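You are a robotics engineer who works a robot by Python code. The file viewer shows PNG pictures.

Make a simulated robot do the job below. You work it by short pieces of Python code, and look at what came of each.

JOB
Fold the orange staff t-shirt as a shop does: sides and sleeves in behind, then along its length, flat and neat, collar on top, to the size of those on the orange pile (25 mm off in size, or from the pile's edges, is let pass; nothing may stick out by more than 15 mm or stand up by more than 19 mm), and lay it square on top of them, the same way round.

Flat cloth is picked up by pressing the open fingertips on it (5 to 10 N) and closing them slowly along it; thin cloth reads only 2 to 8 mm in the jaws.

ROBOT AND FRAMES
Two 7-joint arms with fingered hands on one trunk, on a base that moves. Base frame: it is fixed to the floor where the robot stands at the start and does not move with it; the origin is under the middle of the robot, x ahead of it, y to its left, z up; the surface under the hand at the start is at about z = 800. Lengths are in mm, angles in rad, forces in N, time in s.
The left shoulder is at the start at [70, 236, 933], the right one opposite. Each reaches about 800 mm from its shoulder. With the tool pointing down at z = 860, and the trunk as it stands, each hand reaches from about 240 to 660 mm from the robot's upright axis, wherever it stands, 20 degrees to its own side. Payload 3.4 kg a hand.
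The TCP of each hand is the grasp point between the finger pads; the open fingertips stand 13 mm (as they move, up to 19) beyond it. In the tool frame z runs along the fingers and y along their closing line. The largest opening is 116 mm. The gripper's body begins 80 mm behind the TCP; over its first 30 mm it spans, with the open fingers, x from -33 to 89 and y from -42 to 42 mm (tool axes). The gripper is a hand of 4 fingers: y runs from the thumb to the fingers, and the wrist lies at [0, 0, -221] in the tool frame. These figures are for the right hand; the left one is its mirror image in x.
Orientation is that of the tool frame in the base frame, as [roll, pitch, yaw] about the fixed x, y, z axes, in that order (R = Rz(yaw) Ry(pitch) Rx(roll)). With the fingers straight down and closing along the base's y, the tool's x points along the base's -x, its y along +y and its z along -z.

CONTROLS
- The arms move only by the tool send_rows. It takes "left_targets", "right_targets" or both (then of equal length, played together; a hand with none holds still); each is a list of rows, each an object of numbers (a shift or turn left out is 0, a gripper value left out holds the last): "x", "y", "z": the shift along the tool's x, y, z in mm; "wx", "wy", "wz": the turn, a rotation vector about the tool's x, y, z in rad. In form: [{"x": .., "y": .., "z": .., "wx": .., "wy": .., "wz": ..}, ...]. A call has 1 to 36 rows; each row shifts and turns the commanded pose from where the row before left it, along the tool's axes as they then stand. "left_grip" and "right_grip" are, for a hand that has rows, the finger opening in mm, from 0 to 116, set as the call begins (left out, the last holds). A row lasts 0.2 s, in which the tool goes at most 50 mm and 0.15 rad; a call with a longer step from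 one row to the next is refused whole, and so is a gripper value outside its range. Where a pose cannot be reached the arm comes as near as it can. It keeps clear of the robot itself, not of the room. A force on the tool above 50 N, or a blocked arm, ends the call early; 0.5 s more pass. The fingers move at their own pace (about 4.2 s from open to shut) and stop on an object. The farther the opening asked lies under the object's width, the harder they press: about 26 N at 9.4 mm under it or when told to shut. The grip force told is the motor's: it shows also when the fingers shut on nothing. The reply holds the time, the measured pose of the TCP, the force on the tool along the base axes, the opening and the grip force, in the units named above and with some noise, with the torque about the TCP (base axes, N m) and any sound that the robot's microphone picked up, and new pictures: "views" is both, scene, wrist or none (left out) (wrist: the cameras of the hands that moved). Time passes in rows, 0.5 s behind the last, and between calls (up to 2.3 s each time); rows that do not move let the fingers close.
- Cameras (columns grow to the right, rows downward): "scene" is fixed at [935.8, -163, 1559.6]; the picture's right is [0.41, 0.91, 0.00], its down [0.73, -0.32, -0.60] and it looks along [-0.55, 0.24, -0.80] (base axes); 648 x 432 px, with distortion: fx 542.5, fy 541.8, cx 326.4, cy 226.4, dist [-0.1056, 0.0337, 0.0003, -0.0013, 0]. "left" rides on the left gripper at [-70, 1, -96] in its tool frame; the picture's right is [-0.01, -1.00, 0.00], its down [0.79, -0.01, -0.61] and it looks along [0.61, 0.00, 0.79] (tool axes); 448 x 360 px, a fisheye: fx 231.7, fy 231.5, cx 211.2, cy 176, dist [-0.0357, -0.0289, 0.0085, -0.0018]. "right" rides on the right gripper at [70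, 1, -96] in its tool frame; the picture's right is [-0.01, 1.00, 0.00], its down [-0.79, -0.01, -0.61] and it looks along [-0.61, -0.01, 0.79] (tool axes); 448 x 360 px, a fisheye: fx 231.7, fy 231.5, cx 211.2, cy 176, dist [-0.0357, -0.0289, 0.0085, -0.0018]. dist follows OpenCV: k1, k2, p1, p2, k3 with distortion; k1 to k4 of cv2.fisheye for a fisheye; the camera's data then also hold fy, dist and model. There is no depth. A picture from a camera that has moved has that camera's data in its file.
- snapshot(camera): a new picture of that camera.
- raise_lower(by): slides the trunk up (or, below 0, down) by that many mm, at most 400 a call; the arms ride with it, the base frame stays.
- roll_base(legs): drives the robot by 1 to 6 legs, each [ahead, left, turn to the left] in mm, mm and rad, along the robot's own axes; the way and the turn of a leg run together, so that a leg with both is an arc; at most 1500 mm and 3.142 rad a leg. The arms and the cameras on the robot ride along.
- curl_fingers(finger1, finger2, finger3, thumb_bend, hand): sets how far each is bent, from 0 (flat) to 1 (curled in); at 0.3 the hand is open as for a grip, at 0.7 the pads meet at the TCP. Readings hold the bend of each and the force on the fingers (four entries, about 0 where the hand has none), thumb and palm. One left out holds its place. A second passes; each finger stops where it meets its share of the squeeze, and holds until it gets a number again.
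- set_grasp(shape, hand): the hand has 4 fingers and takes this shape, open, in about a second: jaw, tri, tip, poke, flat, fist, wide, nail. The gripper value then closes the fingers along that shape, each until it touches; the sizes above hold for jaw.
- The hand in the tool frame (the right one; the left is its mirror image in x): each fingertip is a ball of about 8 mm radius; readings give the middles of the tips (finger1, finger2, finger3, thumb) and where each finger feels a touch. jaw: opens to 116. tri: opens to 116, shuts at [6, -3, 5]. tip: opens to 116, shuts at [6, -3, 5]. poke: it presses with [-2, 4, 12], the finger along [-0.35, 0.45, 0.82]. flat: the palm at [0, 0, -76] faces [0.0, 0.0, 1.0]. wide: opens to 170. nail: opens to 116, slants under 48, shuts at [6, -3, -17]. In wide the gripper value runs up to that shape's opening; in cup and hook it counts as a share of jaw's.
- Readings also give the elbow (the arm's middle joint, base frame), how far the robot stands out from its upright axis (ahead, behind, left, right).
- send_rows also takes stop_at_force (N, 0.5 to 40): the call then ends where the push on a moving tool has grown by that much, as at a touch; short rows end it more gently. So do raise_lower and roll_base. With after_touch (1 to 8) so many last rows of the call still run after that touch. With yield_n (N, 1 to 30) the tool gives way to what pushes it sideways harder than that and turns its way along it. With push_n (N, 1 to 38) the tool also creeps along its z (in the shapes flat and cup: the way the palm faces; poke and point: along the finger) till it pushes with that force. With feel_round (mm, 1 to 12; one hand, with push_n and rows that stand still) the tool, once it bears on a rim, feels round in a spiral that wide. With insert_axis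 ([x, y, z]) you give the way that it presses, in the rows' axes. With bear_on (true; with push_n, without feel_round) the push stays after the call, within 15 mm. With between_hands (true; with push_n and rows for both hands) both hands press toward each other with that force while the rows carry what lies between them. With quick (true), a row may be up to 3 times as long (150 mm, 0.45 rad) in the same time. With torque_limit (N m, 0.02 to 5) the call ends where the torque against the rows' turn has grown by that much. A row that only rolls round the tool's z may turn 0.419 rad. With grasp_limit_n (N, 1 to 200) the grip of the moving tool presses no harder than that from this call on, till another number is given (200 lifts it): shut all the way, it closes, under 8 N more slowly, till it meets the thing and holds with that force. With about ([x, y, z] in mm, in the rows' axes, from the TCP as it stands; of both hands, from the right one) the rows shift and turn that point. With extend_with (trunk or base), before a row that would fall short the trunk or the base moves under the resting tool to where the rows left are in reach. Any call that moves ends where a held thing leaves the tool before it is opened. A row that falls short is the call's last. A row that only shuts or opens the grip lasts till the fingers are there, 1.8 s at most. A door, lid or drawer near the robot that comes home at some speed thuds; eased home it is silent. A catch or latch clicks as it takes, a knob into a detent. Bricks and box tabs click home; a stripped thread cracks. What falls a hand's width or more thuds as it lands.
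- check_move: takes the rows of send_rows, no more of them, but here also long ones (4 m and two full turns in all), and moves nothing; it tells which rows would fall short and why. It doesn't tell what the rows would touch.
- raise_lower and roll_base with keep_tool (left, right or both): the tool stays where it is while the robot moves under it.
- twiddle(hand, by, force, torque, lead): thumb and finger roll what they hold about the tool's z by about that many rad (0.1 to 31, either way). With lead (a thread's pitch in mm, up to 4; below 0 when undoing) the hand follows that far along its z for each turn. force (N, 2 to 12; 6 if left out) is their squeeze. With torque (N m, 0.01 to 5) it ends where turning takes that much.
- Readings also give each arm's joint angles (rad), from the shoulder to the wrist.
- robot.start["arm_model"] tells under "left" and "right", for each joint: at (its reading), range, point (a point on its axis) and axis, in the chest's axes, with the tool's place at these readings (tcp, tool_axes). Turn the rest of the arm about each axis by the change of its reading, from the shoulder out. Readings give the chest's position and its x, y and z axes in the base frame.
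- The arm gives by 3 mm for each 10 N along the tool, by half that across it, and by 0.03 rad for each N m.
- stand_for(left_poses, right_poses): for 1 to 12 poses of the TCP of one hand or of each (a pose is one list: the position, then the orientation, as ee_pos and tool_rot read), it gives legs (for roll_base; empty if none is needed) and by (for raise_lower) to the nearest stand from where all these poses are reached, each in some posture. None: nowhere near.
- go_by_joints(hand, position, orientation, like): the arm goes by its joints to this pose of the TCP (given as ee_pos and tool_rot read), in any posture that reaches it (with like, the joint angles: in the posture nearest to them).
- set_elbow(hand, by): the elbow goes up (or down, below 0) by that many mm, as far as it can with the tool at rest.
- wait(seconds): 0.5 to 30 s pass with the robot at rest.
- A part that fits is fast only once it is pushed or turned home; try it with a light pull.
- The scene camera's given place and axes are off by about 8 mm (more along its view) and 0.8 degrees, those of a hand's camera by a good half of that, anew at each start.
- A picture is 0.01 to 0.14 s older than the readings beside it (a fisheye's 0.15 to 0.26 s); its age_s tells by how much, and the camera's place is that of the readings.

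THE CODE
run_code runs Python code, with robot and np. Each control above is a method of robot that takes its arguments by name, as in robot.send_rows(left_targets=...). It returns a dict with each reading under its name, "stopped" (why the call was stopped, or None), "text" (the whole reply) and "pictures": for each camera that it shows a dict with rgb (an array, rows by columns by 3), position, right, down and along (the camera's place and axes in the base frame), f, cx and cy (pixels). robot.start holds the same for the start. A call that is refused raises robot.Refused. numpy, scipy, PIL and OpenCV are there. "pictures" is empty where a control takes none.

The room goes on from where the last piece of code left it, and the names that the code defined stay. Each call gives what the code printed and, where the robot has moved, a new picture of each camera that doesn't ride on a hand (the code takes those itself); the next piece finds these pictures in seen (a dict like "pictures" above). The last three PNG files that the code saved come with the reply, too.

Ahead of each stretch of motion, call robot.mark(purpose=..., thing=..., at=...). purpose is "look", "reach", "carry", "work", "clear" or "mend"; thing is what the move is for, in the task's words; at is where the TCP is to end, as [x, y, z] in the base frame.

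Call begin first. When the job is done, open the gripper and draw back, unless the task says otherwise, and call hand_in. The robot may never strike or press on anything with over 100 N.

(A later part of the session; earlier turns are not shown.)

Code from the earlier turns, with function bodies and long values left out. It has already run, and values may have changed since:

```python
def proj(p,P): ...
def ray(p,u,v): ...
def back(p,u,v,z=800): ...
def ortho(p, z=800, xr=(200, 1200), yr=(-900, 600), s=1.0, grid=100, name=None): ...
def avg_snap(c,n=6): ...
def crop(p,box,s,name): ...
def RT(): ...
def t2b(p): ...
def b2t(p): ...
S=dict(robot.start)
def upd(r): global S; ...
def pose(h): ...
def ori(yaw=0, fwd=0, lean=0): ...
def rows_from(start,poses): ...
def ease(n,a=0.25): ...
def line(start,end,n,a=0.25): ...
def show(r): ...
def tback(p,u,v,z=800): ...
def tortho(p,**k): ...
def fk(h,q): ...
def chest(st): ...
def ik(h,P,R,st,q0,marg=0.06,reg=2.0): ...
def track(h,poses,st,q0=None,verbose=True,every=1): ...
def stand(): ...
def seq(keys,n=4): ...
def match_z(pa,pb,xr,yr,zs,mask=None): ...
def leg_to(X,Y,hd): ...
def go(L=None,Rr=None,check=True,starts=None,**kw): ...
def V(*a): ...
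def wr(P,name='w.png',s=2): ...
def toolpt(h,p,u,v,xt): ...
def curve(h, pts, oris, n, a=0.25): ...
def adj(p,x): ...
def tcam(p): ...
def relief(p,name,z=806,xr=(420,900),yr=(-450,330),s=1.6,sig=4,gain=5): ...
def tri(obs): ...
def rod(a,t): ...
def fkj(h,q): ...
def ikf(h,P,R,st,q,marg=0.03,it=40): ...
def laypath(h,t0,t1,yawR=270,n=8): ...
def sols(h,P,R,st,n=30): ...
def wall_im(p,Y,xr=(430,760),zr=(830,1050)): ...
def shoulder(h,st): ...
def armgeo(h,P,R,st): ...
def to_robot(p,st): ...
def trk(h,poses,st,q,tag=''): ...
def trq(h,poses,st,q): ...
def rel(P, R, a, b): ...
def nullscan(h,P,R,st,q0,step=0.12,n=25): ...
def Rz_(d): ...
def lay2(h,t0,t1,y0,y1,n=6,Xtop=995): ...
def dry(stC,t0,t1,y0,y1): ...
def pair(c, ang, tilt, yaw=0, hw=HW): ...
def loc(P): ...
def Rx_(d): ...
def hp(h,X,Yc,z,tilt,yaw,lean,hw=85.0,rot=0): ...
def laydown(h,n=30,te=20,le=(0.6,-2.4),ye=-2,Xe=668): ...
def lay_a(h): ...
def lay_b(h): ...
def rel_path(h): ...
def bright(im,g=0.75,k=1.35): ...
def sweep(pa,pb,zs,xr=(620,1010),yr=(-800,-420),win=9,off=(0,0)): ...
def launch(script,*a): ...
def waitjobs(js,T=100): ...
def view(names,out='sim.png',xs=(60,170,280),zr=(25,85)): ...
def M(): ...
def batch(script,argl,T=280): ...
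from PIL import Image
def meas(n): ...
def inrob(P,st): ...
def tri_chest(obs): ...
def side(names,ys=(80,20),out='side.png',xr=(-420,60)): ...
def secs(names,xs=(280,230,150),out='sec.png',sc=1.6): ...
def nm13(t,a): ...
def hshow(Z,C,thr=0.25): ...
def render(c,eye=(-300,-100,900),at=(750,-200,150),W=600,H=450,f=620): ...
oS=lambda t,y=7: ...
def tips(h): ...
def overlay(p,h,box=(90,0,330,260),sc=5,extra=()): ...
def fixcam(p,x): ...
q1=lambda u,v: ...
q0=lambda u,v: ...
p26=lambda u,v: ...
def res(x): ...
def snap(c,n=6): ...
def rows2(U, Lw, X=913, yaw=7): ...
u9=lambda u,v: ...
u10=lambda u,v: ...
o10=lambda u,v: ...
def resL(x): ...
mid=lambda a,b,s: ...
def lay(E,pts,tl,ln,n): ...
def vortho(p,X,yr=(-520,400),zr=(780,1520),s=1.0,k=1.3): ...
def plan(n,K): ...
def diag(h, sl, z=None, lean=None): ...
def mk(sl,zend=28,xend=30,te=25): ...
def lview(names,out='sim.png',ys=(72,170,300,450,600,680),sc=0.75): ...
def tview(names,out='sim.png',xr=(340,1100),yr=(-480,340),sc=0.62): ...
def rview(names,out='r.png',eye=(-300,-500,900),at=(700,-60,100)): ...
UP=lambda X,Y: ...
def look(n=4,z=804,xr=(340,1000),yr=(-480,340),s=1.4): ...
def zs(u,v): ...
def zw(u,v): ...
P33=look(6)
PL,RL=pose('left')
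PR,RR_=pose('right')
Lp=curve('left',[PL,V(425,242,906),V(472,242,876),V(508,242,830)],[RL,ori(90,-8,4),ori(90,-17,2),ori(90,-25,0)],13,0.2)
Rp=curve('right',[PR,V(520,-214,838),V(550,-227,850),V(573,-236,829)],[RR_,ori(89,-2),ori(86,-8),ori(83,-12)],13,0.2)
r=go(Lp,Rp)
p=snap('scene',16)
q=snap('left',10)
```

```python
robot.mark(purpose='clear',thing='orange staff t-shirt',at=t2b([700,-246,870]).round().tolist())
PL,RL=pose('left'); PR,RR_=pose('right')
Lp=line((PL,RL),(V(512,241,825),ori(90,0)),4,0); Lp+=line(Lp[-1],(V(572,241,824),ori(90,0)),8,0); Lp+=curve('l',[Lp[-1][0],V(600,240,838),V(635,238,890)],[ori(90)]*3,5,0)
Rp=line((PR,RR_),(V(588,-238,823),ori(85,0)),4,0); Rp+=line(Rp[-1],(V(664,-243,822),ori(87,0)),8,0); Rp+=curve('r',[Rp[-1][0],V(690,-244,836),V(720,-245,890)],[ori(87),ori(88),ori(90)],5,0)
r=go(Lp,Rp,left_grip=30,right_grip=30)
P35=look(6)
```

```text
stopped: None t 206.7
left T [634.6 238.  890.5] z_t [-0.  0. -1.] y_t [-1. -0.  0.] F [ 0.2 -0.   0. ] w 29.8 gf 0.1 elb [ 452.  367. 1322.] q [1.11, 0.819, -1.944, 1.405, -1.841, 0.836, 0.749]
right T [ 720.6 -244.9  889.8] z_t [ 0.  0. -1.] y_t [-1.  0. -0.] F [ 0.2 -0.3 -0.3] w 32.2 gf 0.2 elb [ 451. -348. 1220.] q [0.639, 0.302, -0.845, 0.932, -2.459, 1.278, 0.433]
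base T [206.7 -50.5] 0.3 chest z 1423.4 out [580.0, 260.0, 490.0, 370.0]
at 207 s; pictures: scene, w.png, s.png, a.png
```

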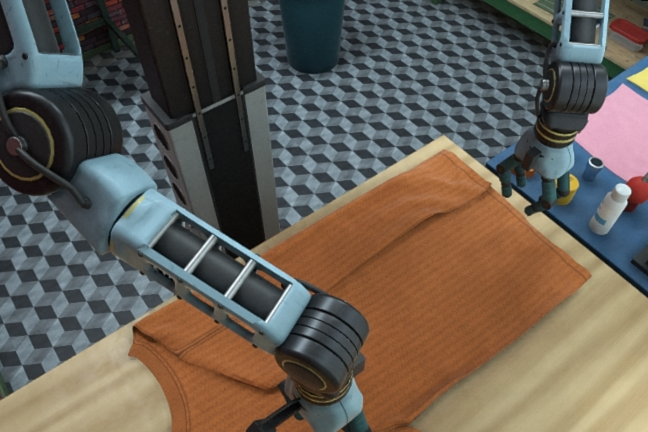

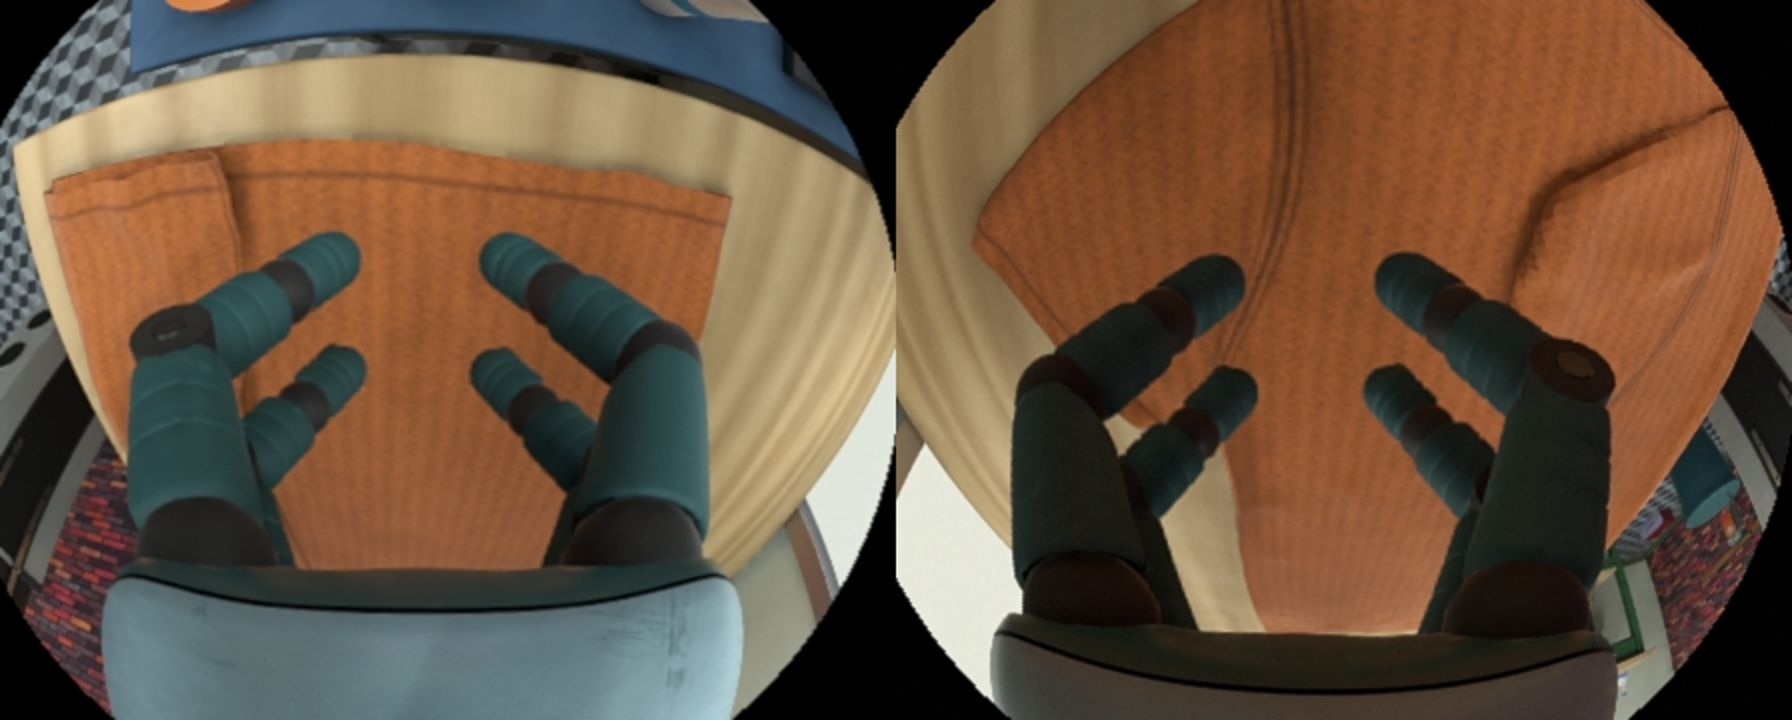

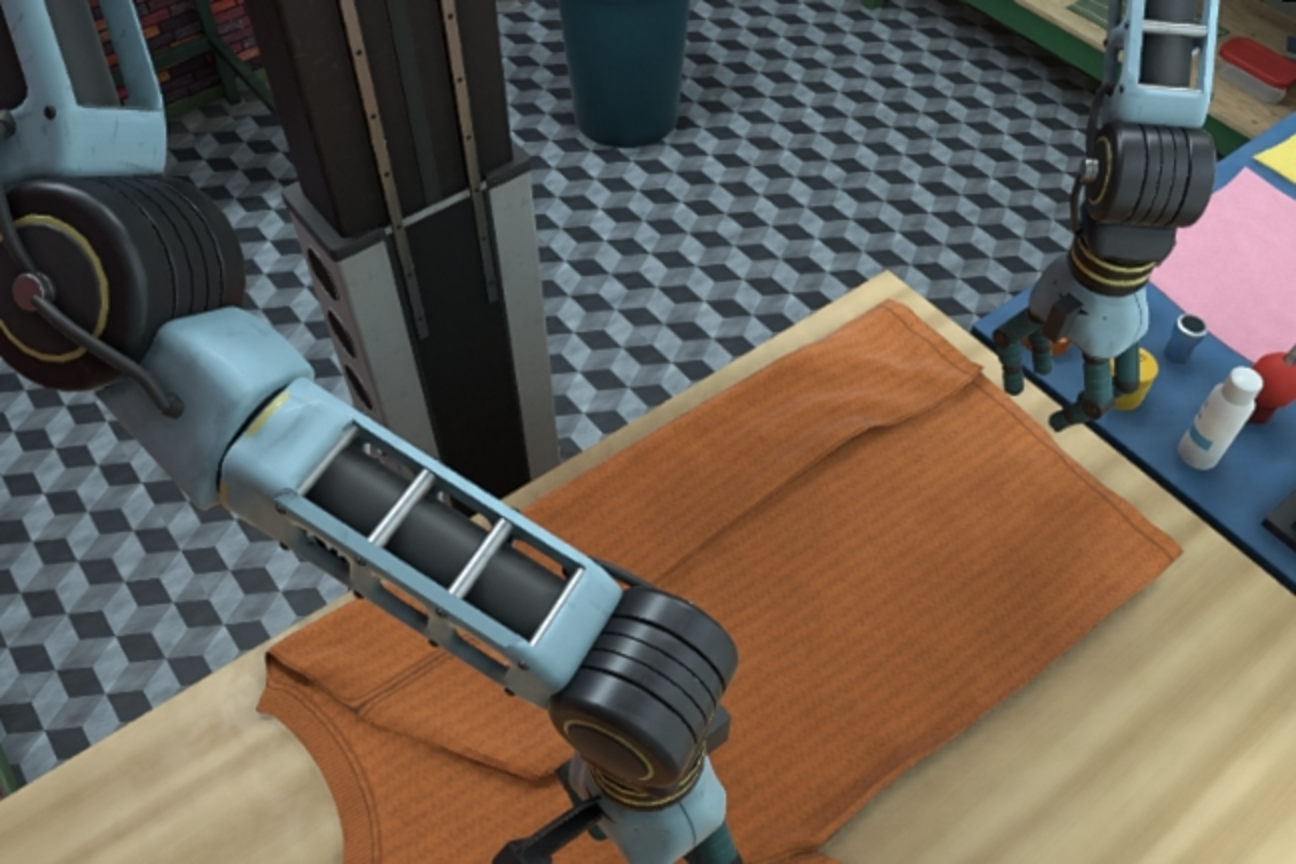

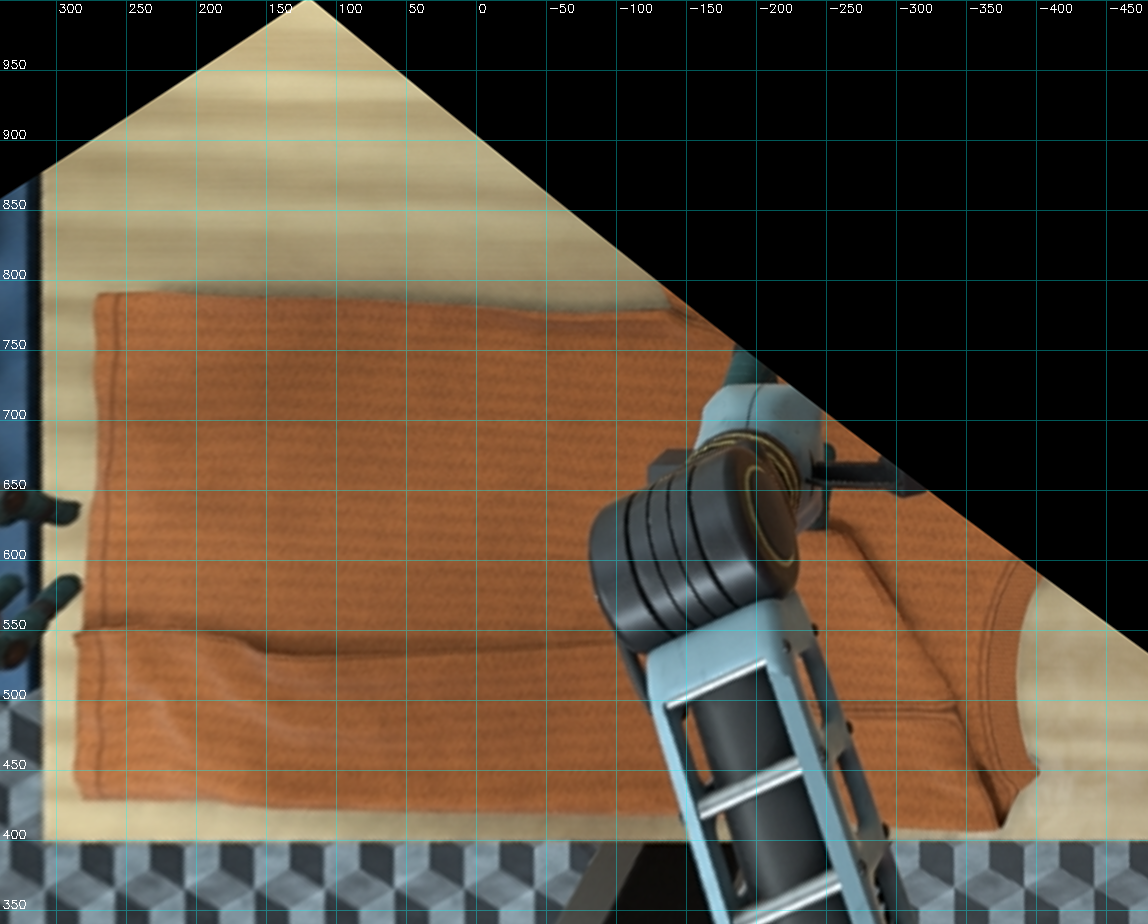

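```python
robot.mark(purpose='mend',thing='orange staff t-shirt',at=t2b([446,-239,820]).round().tolist())
PR,RR_=pose('right')
for yaw in (0,180):
    Rp=curve('r',[PR,V(600,-242,885),V(500,-239,855),V(481,-239,824)],[RR_,ori((90+yaw)/2),ori(yaw*0.93+6.3),ori(yaw)],16,0.2)
    print(yaw); trq('right',Rp+[(V(445,-239,820),ori(yaw-4))],stand(),np.array(S['right_joint angles']))
yaw=180
r=go(None,Rp,right_grip=116)
if r:
    r=upd(robot.send_rows(right_targets=[dict(x=0)]*7,push_n=2.5)); show(r); print(tips('right').round(1))
P36=look(6)
```

```text
0
   right [ 445. -239.  820.] worst 0.3 [-0.16  0.64 -0.84  1.73 -2.83  1.14  2.5 ] elb [ 265. -434. 1192.]
180
   right [ 445. -239.  820.] worst 0.2 [ 0.19  0.79 -1.3   1.73 -2.7   1.04 -0.36] elb [ 330. -461. 1216.]
stopped: None t 210.3
left T [634.6 238.  889.8] z_t [-0.  0. -1.] y_t [-1. -0.  0.] F [-0.1  0.2 -0.4] w 29.8 gf 0.0 elb [ 452.  365. 1322.] q [1.105, 0.813, -1.944, 1.395, -1.836, 0.833, 0.744]
right T [ 479.9 -238.9  824.9] z_t [-0. -0. -1.] y_t [ 0. -1.  0.] F [ 0.1 -0.9  0.8] w 114.7 gf 0.1 elb [ 344. -453. 1215.] q [0.269, 0.747, -1.283, 1.665, -2.615, 1.07, -0.504]
base T [206.7 -50.5] 0.3 chest z 1424.5 out [490.0, 260.0, 490.0, 470.0]
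stopped: None t 212.1
left T [634.6 238.1 889.8] z_t [-0.  0. -1.] y_t [-1. -0.  0.] F [ 0.   0.1 -0.4] w 29.8 gf 0.1 elb [ 452.  365. 1322.] q [1.105, 0.813, -1.944, 1.395, -1.836, 0.833, 0.744]
right T [ 480.2 -239.2  820.6] z_t [-0. -0. -1.] y_t [ 0. -1.  0.] F [ 0.2 -0.7  0.2] w 114.7 gf 0.0 elb [ 344. -451. 1214.] q [0.269, 0.737, -1.285, 1.644, -2.616, 1.059, -0.508]
base T [206.7 -50.5] 0.3 chest z 1424.5 out [490.0, 260.0, 490.0, 470.0]
[[ 498.7 -305.3  816.5]
 [ 461.1 -305.4  815.7]
 [ 461.3 -173.1  815.4]
 [ 497.9 -173.7  815.9]]
at 212 s; pictures: scene, w.png, s.png, a.png
```

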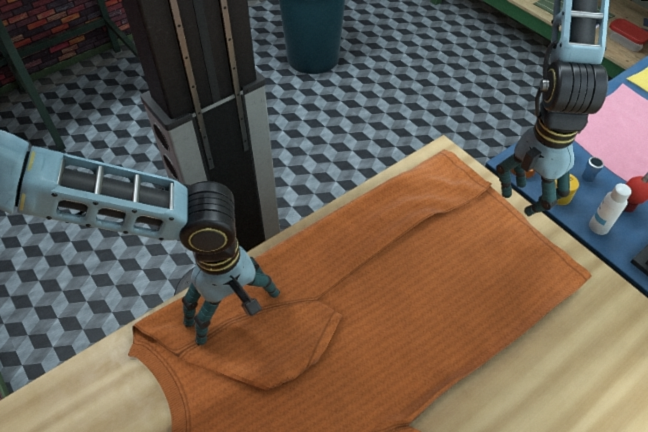

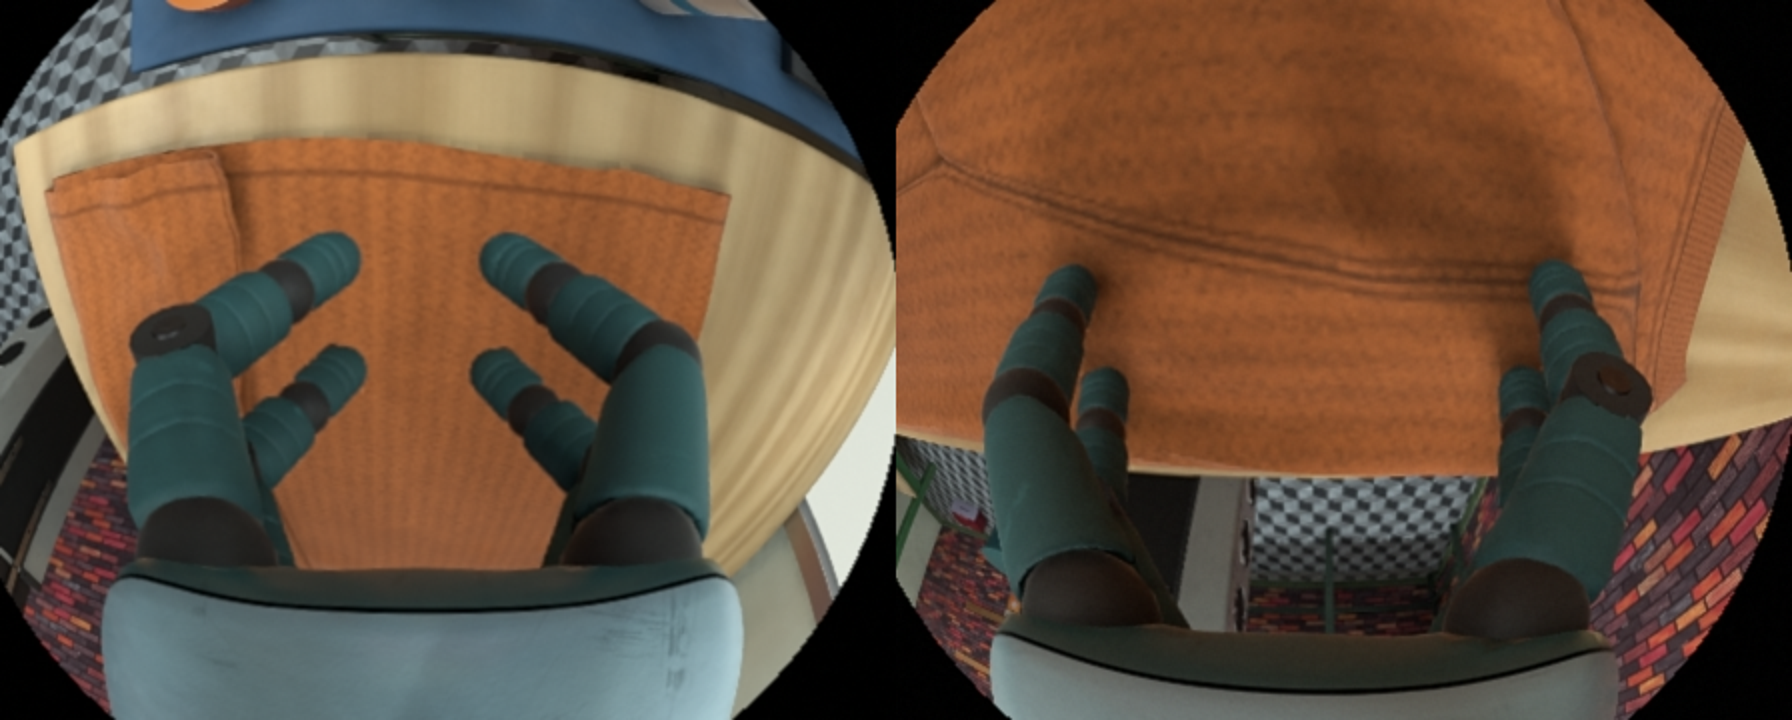

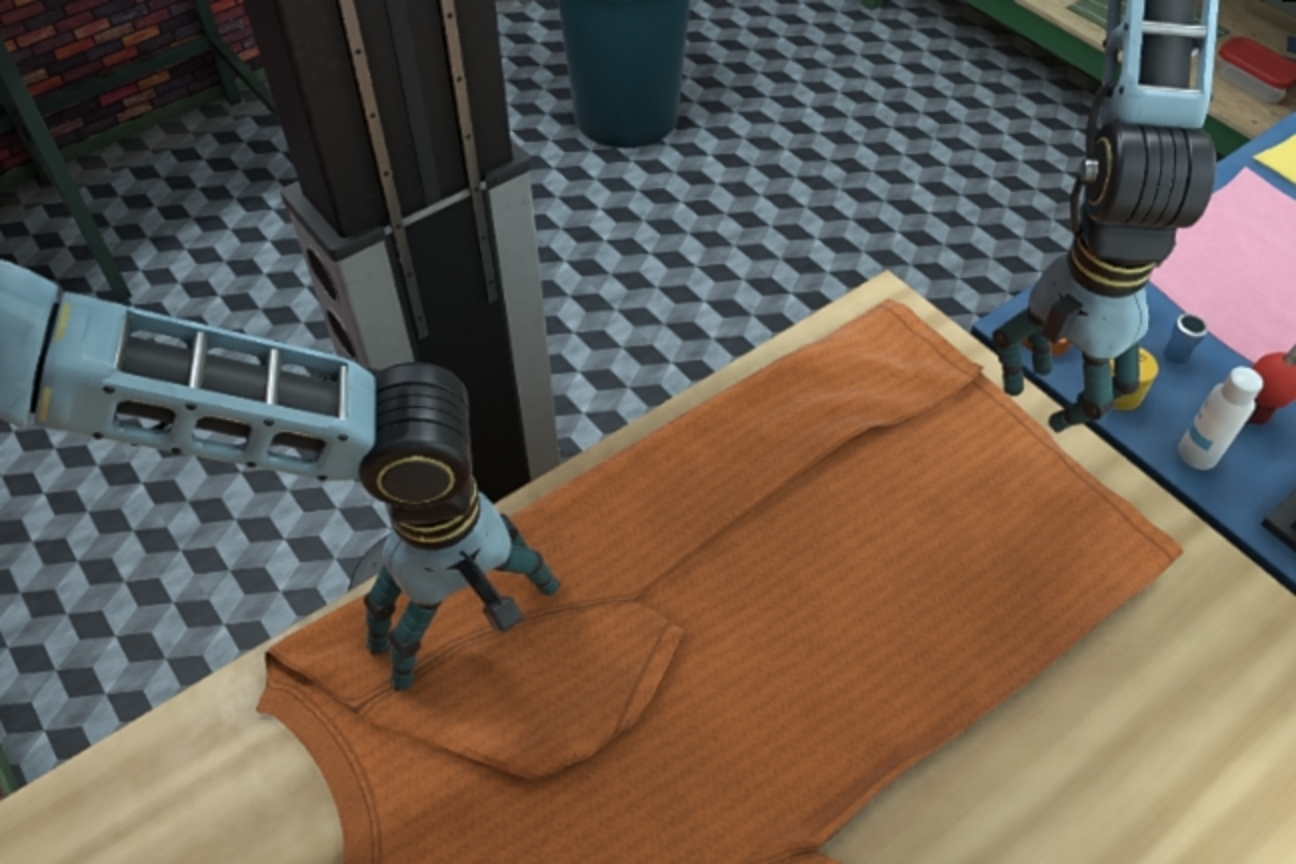

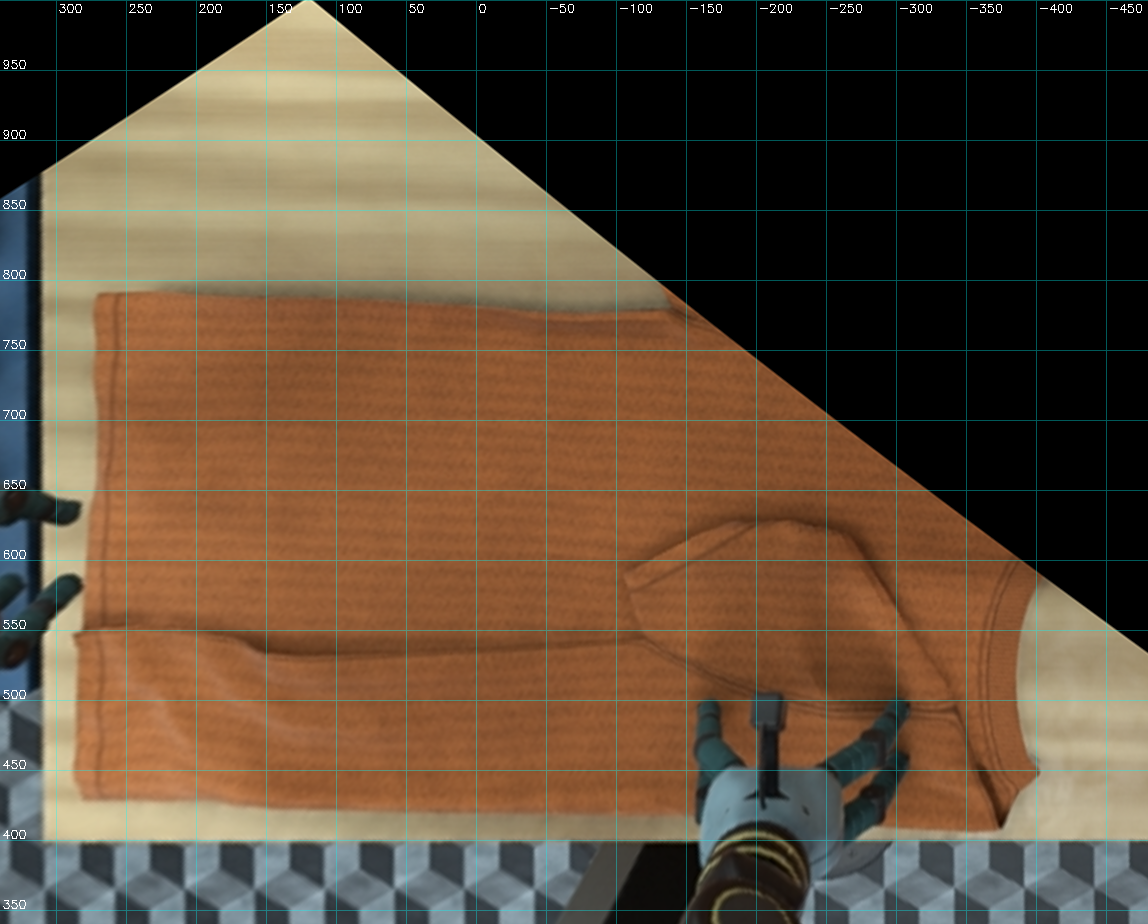

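```python
P0,R0_=pose('right')
Rp=[(P0,R0_)]*4+line((P0,R0_),(P0+V(-16,0,0),Rz_(-1.8)@R0_),6,0)
r=go(None,Rp,push_n=2.5); print(tips('right').round(1))
P37=look(6)
```

```text
stopped: None t 214.7
left T [634.7 238.2 889.7] z_t [-0.  0. -1.] y_t [-1. -0.  0.] F [-0.1  0.4 -0.4] w 29.8 gf 0.0 elb [ 452.  365. 1322.] q [1.105, 0.813, -1.944, 1.395, -1.836, 0.833, 0.744]
right T [ 464.1 -238.8  817.4] z_t [-0. -0. -1.] y_t [-0.03 -1.    0.  ] F [ 1.7 -0.5  2.4] w 115.0 gf 0.1 elb [ 335. -455. 1213.] q [0.232, 0.749, -1.286, 1.667, -2.653, 1.049, -0.449]
base T [206.7 -50.5] 0.3 chest z 1424.5 out [490.0, 260.0, 490.0, 470.0]
[[ 480.4 -305.4  813.2]
 [ 442.9 -304.4  812.4]
 [ 447.4 -172.1  812.4]
 [ 484.2 -173.7  812. ]]
at 215 s; pictures: scene, w.png, s.png, a.png
```

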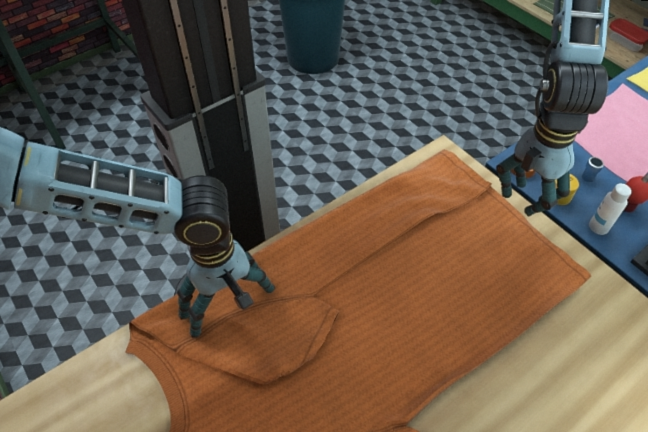

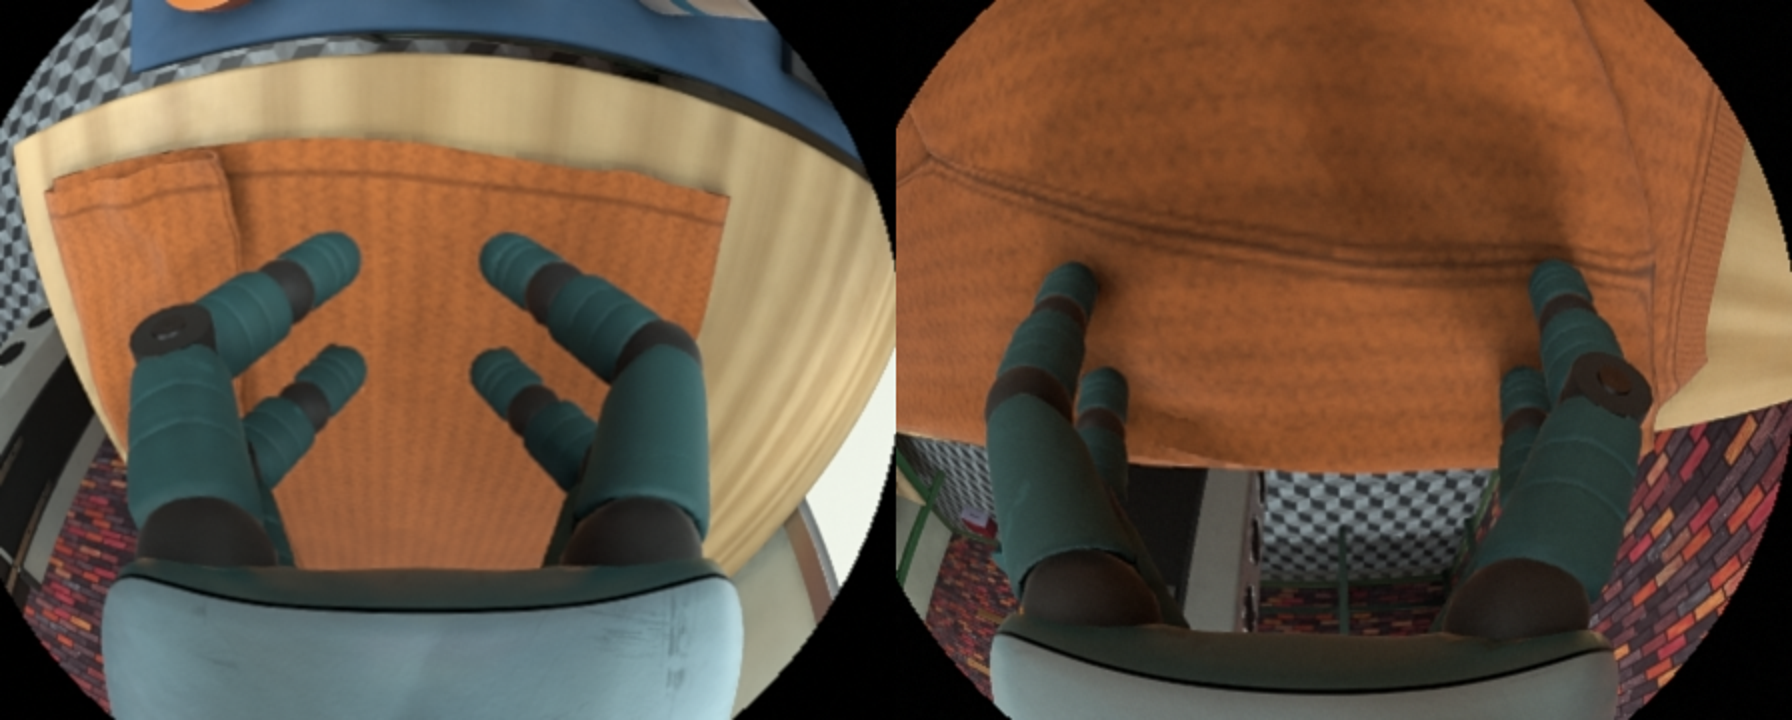

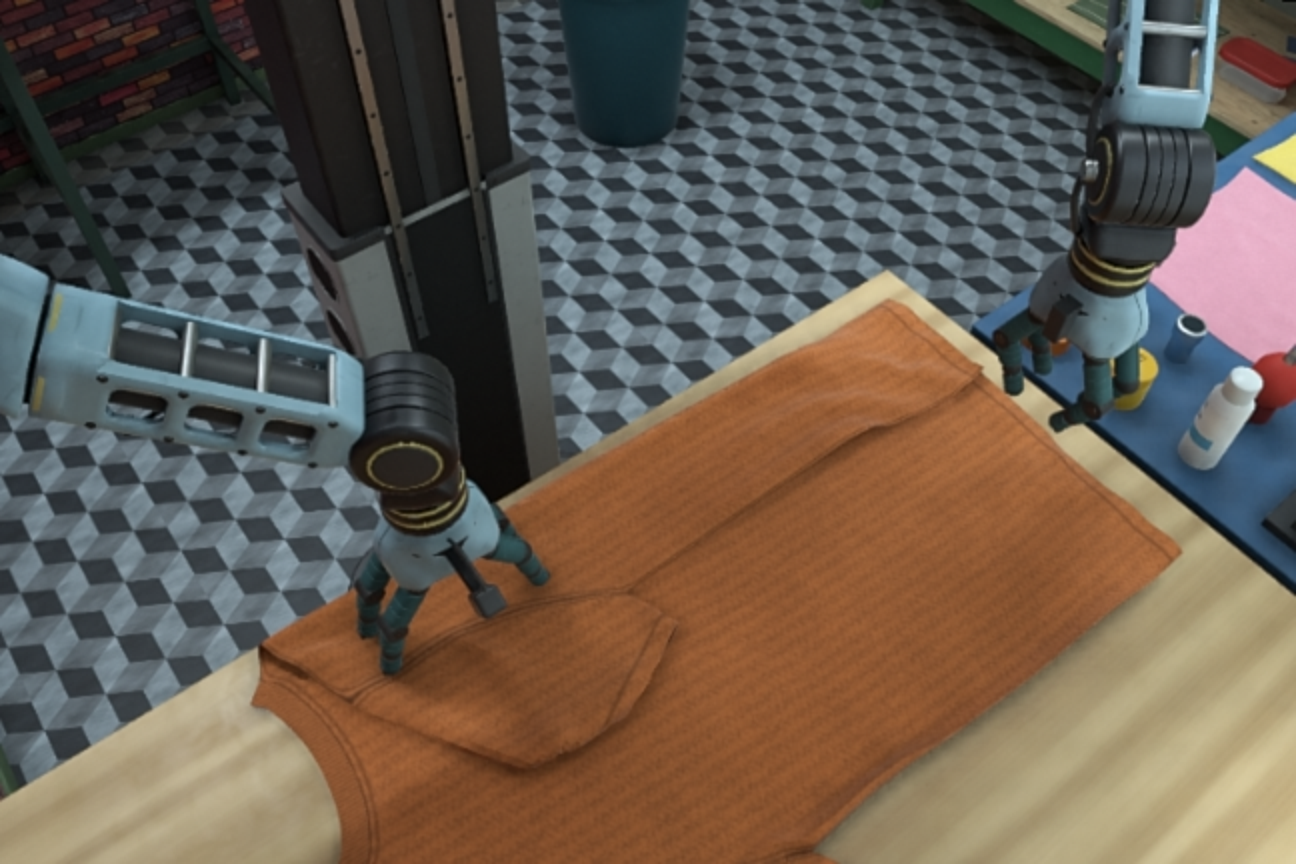

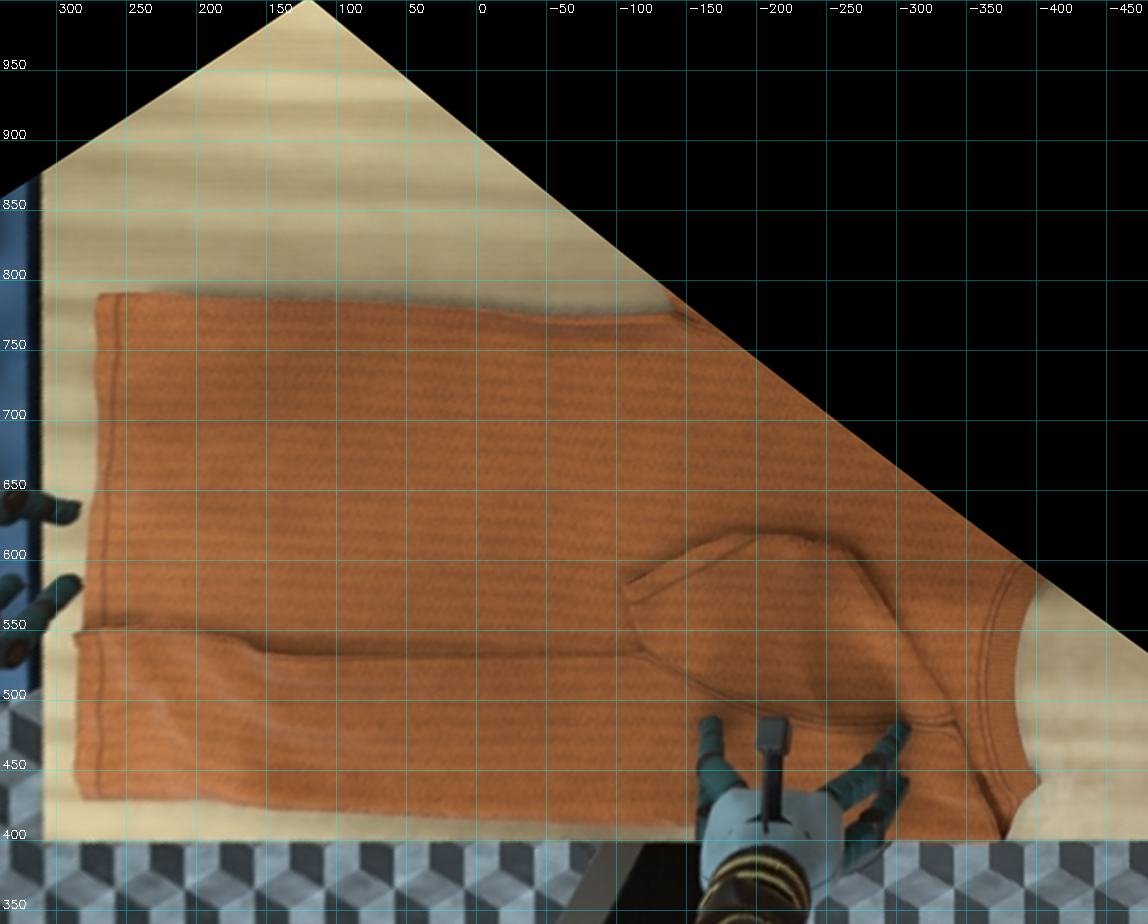

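```python
P0,R0_=pose('right')
Rp=[(P0,R0_)]*2+line((P0,R0_),(P0+V(-14,0,0),Rz_(-1.2)@R0_),6,0)
r=go(None,Rp,push_n=1.2); print(tips('right').round(1))
P38=look(6)
Image.fromarray(np.hstack([bright(tortho(p['scene'],z=806,xr=(360,800),yr=(-440,0),s=1.2,grid=50).astype(float),0.9,1.2) for p in(P36,P37,P38)])).save('a.png')
```

```text
stopped: None t 217.0
left T [634.6 238.1 889.7] z_t [-0.  0. -1.] y_t [-1. -0.  0.] F [ 0.1  0.3 -0.5] w 29.8 gf 0.1 elb [ 452.  365. 1322.] q [1.105, 0.813, -1.944, 1.395, -1.836, 0.833, 0.744]
right T [ 450.7 -238.5  818.3] z_t [-0. -0. -1.] y_t [-0.05 -1.    0.  ] F [ 1.4 -0.7  1.5] w 115.0 gf 0.1 elb [ 329. -457. 1214.] q [0.204, 0.764, -1.29, 1.698, -2.684, 1.051, -0.403]
base T [206.7 -50.5] 0.3 chest z 1424.5 out [490.0, 260.0, 490.0, 480.0]
[[ 465.9 -305.5  814.2]
 [ 428.3 -303.7  813.4]
 [ 435.1 -171.6  813.1]
 [ 471.7 -173.8  813.9]]
at 217 s; pictures: scene, w.png, s.png, a.png
```

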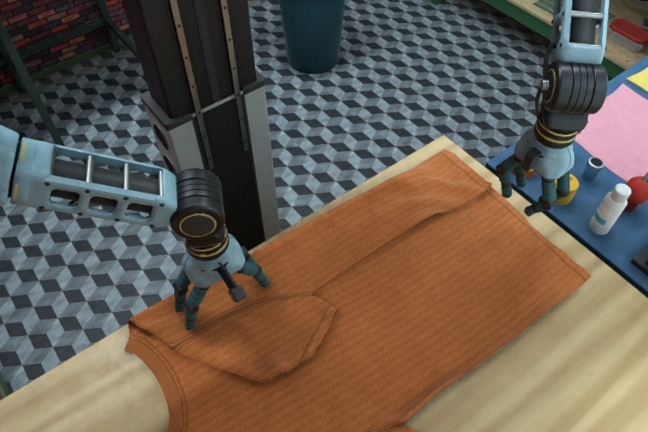

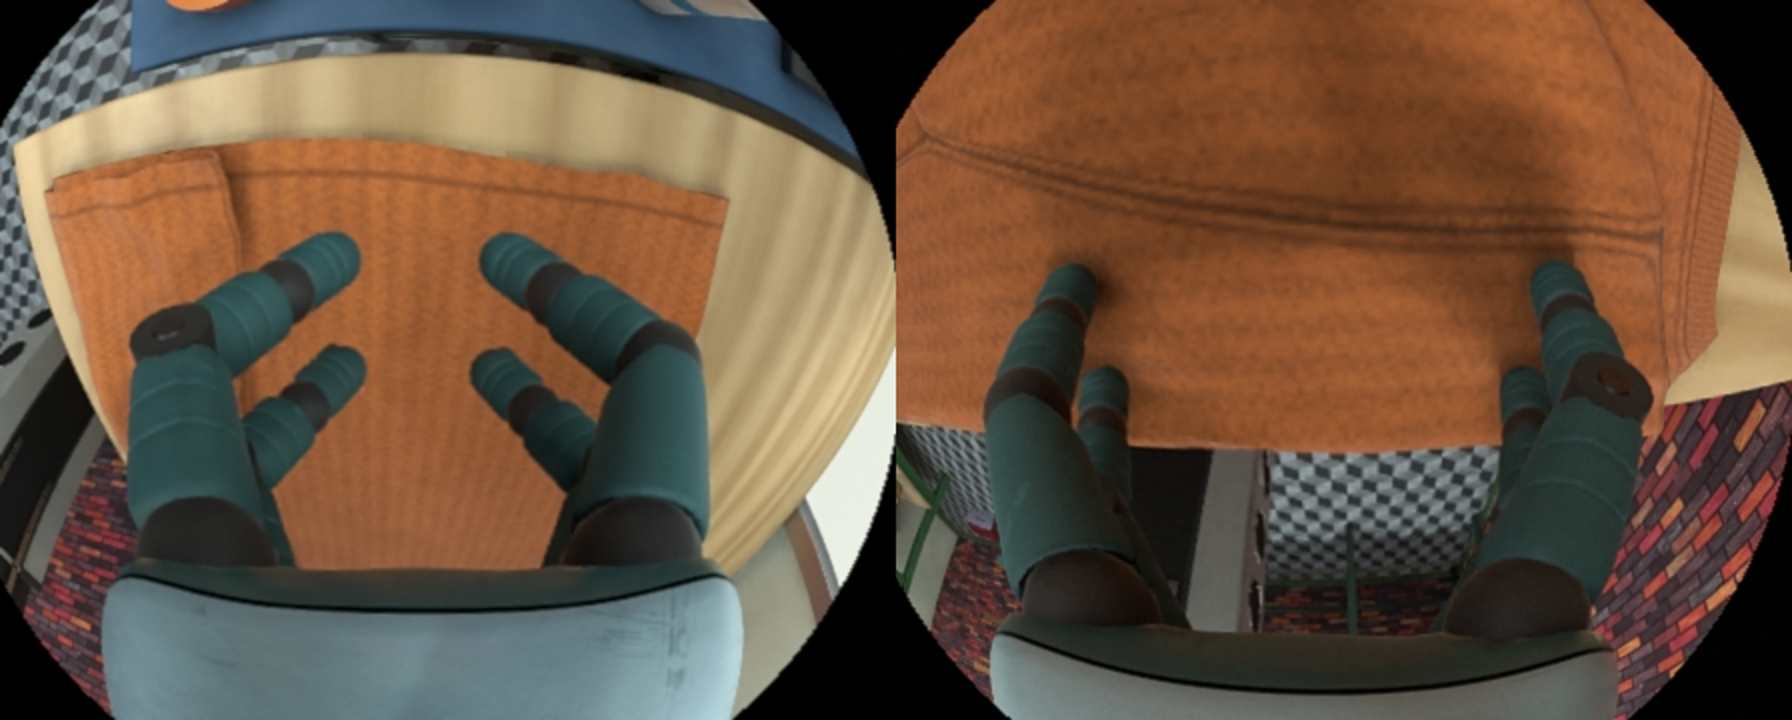

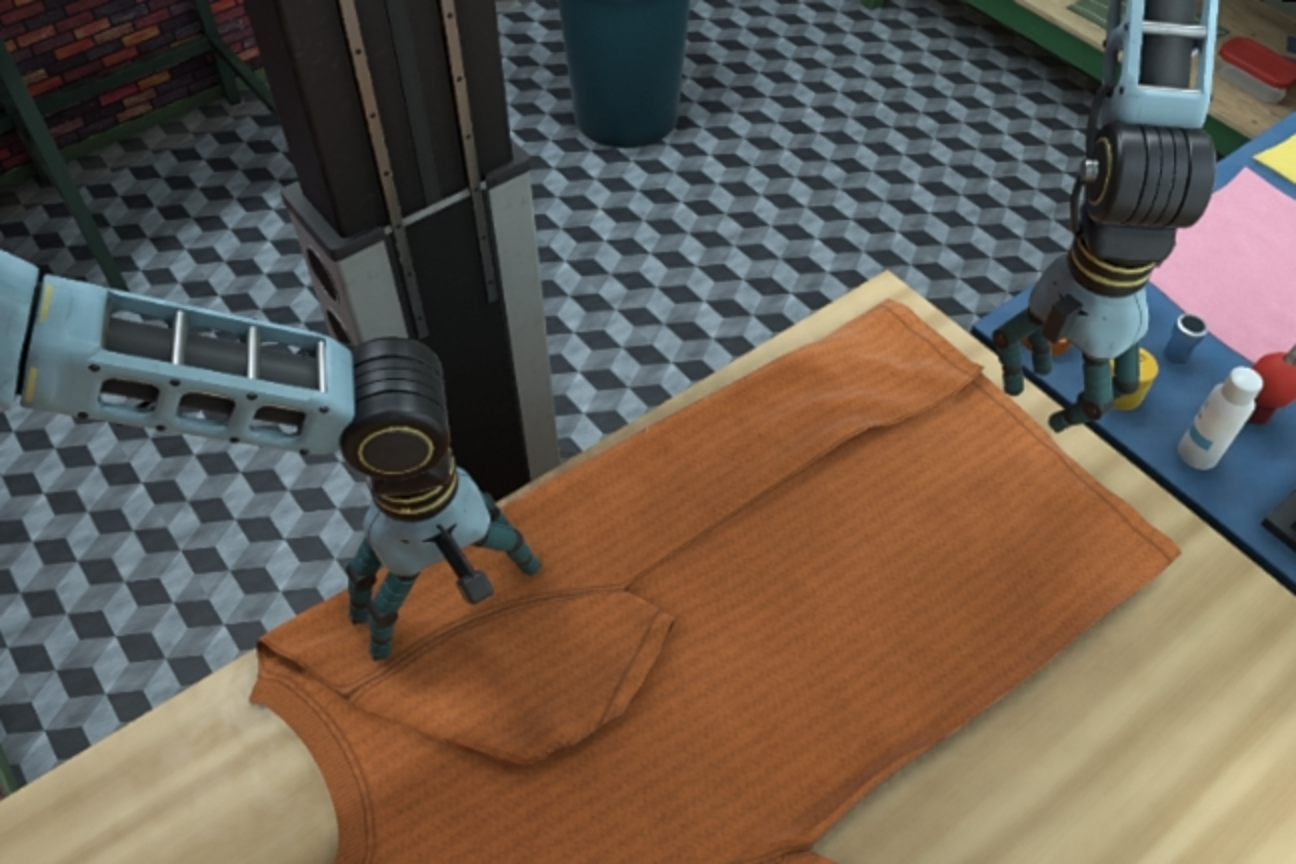

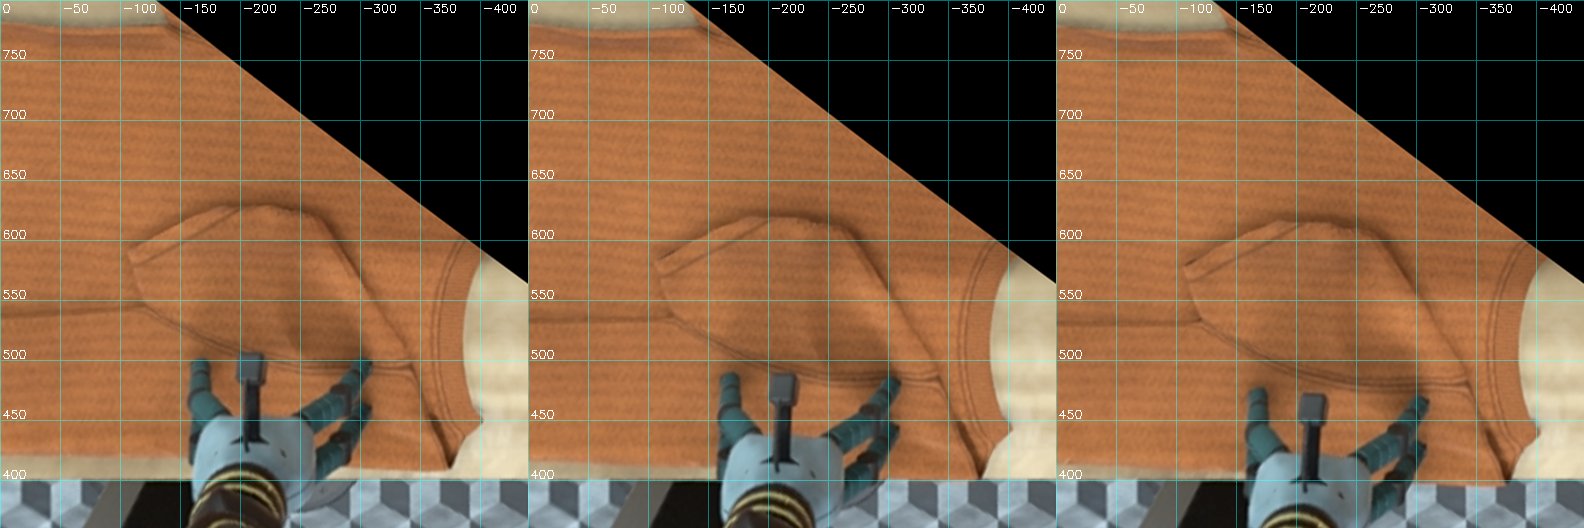

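```python
robot.mark(purpose='reach',thing='orange staff t-shirt',at=t2b([855,-247,862]).round().tolist())
s0=stand(); s1=(290,-50.5,0.3,s0[3]-124); dd=V(s0[0]-s1[0],0,124)
HR_=V(855,-247,862); HL_=V(760,237,862)
PL,RL=pose('left'); PR,RR_=pose('right')
Rp=curve('r',[PR,PR+V(6,0,35),V(560,-242,925),HR_+dd],[RR_,RR_,ori(150),ori(90)],15,0.2)
Lp=line((PL,RL),(HL_+dd,ori(90)),15)
q=trq('right',Rp,s0,np.array(S['right_joint angles']))
trq('right',line((HR_,ori(90)),(V(860,-247,818),ori(90)),3)+curve('r',[V(850,-247,818),V(780,-245,930),V(670,-243,975),V(560,-238,930),V(500,-235,826),V(430,-235,824)],[ori(90),ori(90,0),ori(90,-5),ori(90,-12),ori(90,0),ori(90)],30),s1,q)
r=go(Lp,Rp,left_grip=36,right_grip=36)
if r:
    show(upd(robot.roll_base(legs=[leg_to(*s1[:3])])))
    show(upd(robot.raise_lower(by=-124)))
P39=look(8)
```

```text
right [ 772. -247.  986.] worst 0.2 [ 0.8   0.31 -0.8   0.97 -2.42  1.49  0.41] elb [ 488. -349. 1254.]
   right [ 430. -235.  824.] worst 0.2 [ 0.73  1.05 -2.06  2.38 -2.83  1.23  1.72] elb [ 462. -510. 1173.]
Traceback (most recent call last):
  File "code151", line 9, in <module>
    r=go(Lp,Rp,left_grip=36,right_grip=36)
  File "code11", line 11, in go
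    r=upd(robot.send_rows(**a,**kw)); show(r); return r
          ~~~~~~~~~~~~~~~^^^^^^^^^^
Refused: row 8 steps farther than a row can; nothing moved
at 217 s; pictures: scene
```

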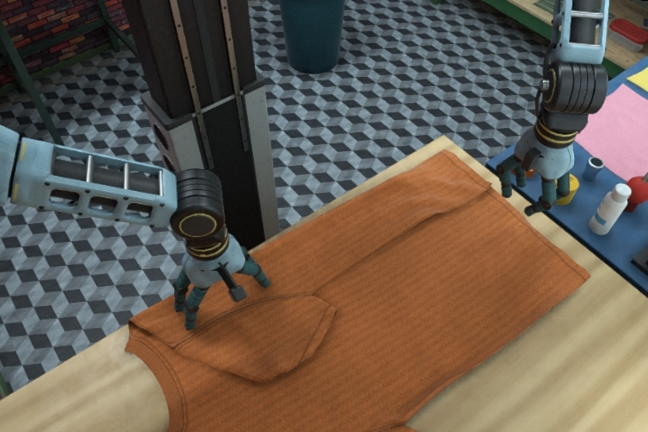

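```python
Rp=[(PR+V(0,0,8),RR_)]+curve('r',[PR+V(0,0,8),PR+V(8,0,38),V(560,-242,925),HR_+dd],[RR_,Rz_(-7)@RR_,ori(145),ori(90)],16,0.15)
Lp=line((PL,RL),(HL_+dd,ori(90)),17)
r=go(Lp,Rp,left_grip=36,right_grip=36)
if r:
    show(upd(robot.roll_base(legs=[leg_to(*s1[:3])])))
    show(upd(robot.raise_lower(by=-124)))
P39=look(8)
```

```text
stopped: None t 221.7
left T [676.2 237.2 986.6] z_t [-0.  0. -1.] y_t [-1. -0.  0.] F [-0.1  0.  -0.3] w 36.0 gf 0.1 elb [ 455.  381. 1366.] q [1.309, 0.895, -1.892, 1.525, -1.735, 1.044, 0.698]
right T [ 770.8 -249.3  985.5] z_t [ 0. -0. -1.] y_t [-1.  0. -0.] F [-0.1 -0.5  0.3] w 35.6 gf 0.1 elb [ 483. -352. 1256.] q [0.815, 0.314, -0.815, 0.965, -2.402, 1.482, 0.414]
base T [206.7 -50.5] 0.3 chest z 1424.7 out [630.0, 260.0, 500.0, 380.0]
stopped: None t 223.7
left T [756.5 238.3 987.5] z_t [ 0. -0. -1.] y_t [-1. -0. -0.] F [ 0.1 -0.3 -0.4] w 36.0 gf 0.1 elb [ 536.  383. 1367.] q [1.309, 0.902, -1.89, 1.532, -1.737, 1.037, 0.696]
right T [ 851.8 -248.9  986.5] z_t [-0.  0. -1.] y_t [-1.    0.01  0.  ] F [-0.1 -1.   0.2] w 35.6 gf 0.0 elb [ 567. -352. 1256.] q [0.813, 0.318, -0.81, 0.969, -2.396, 1.482, 0.419]
base T [284.9 -50.8] 0.5 chest z 1424.7 out [620.0, 260.0, 510.0, 380.0]
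stopped: None t 225.6
left T [758.2 238.4 863.2] z_t [ 0. -0. -1.] y_t [-1. -0. -0.] F [ 0.4 -0.4  0. ] w 36.0 gf 0.2 elb [ 536.  384. 1242.] q [1.307, 0.902, -1.887, 1.532, -1.737, 1.038, 0.695]
right T [ 852.5 -249.2  862.1] z_t [-0.  0. -1.] y_t [-1.    0.01  0.  ] F [ 0.1 -0.5  0.2] w 35.6 gf 0.1 elb [ 565. -352. 1132.] q [0.81, 0.318, -0.806, 0.972, -2.4, 1.485, 0.419]
base T [284.9 -50.8] 0.5 chest z 1300.6 out [620.0, 260.0, 510.0, 380.0]
at 226 s; pictures: scene, w.png, s.png, a.png
```

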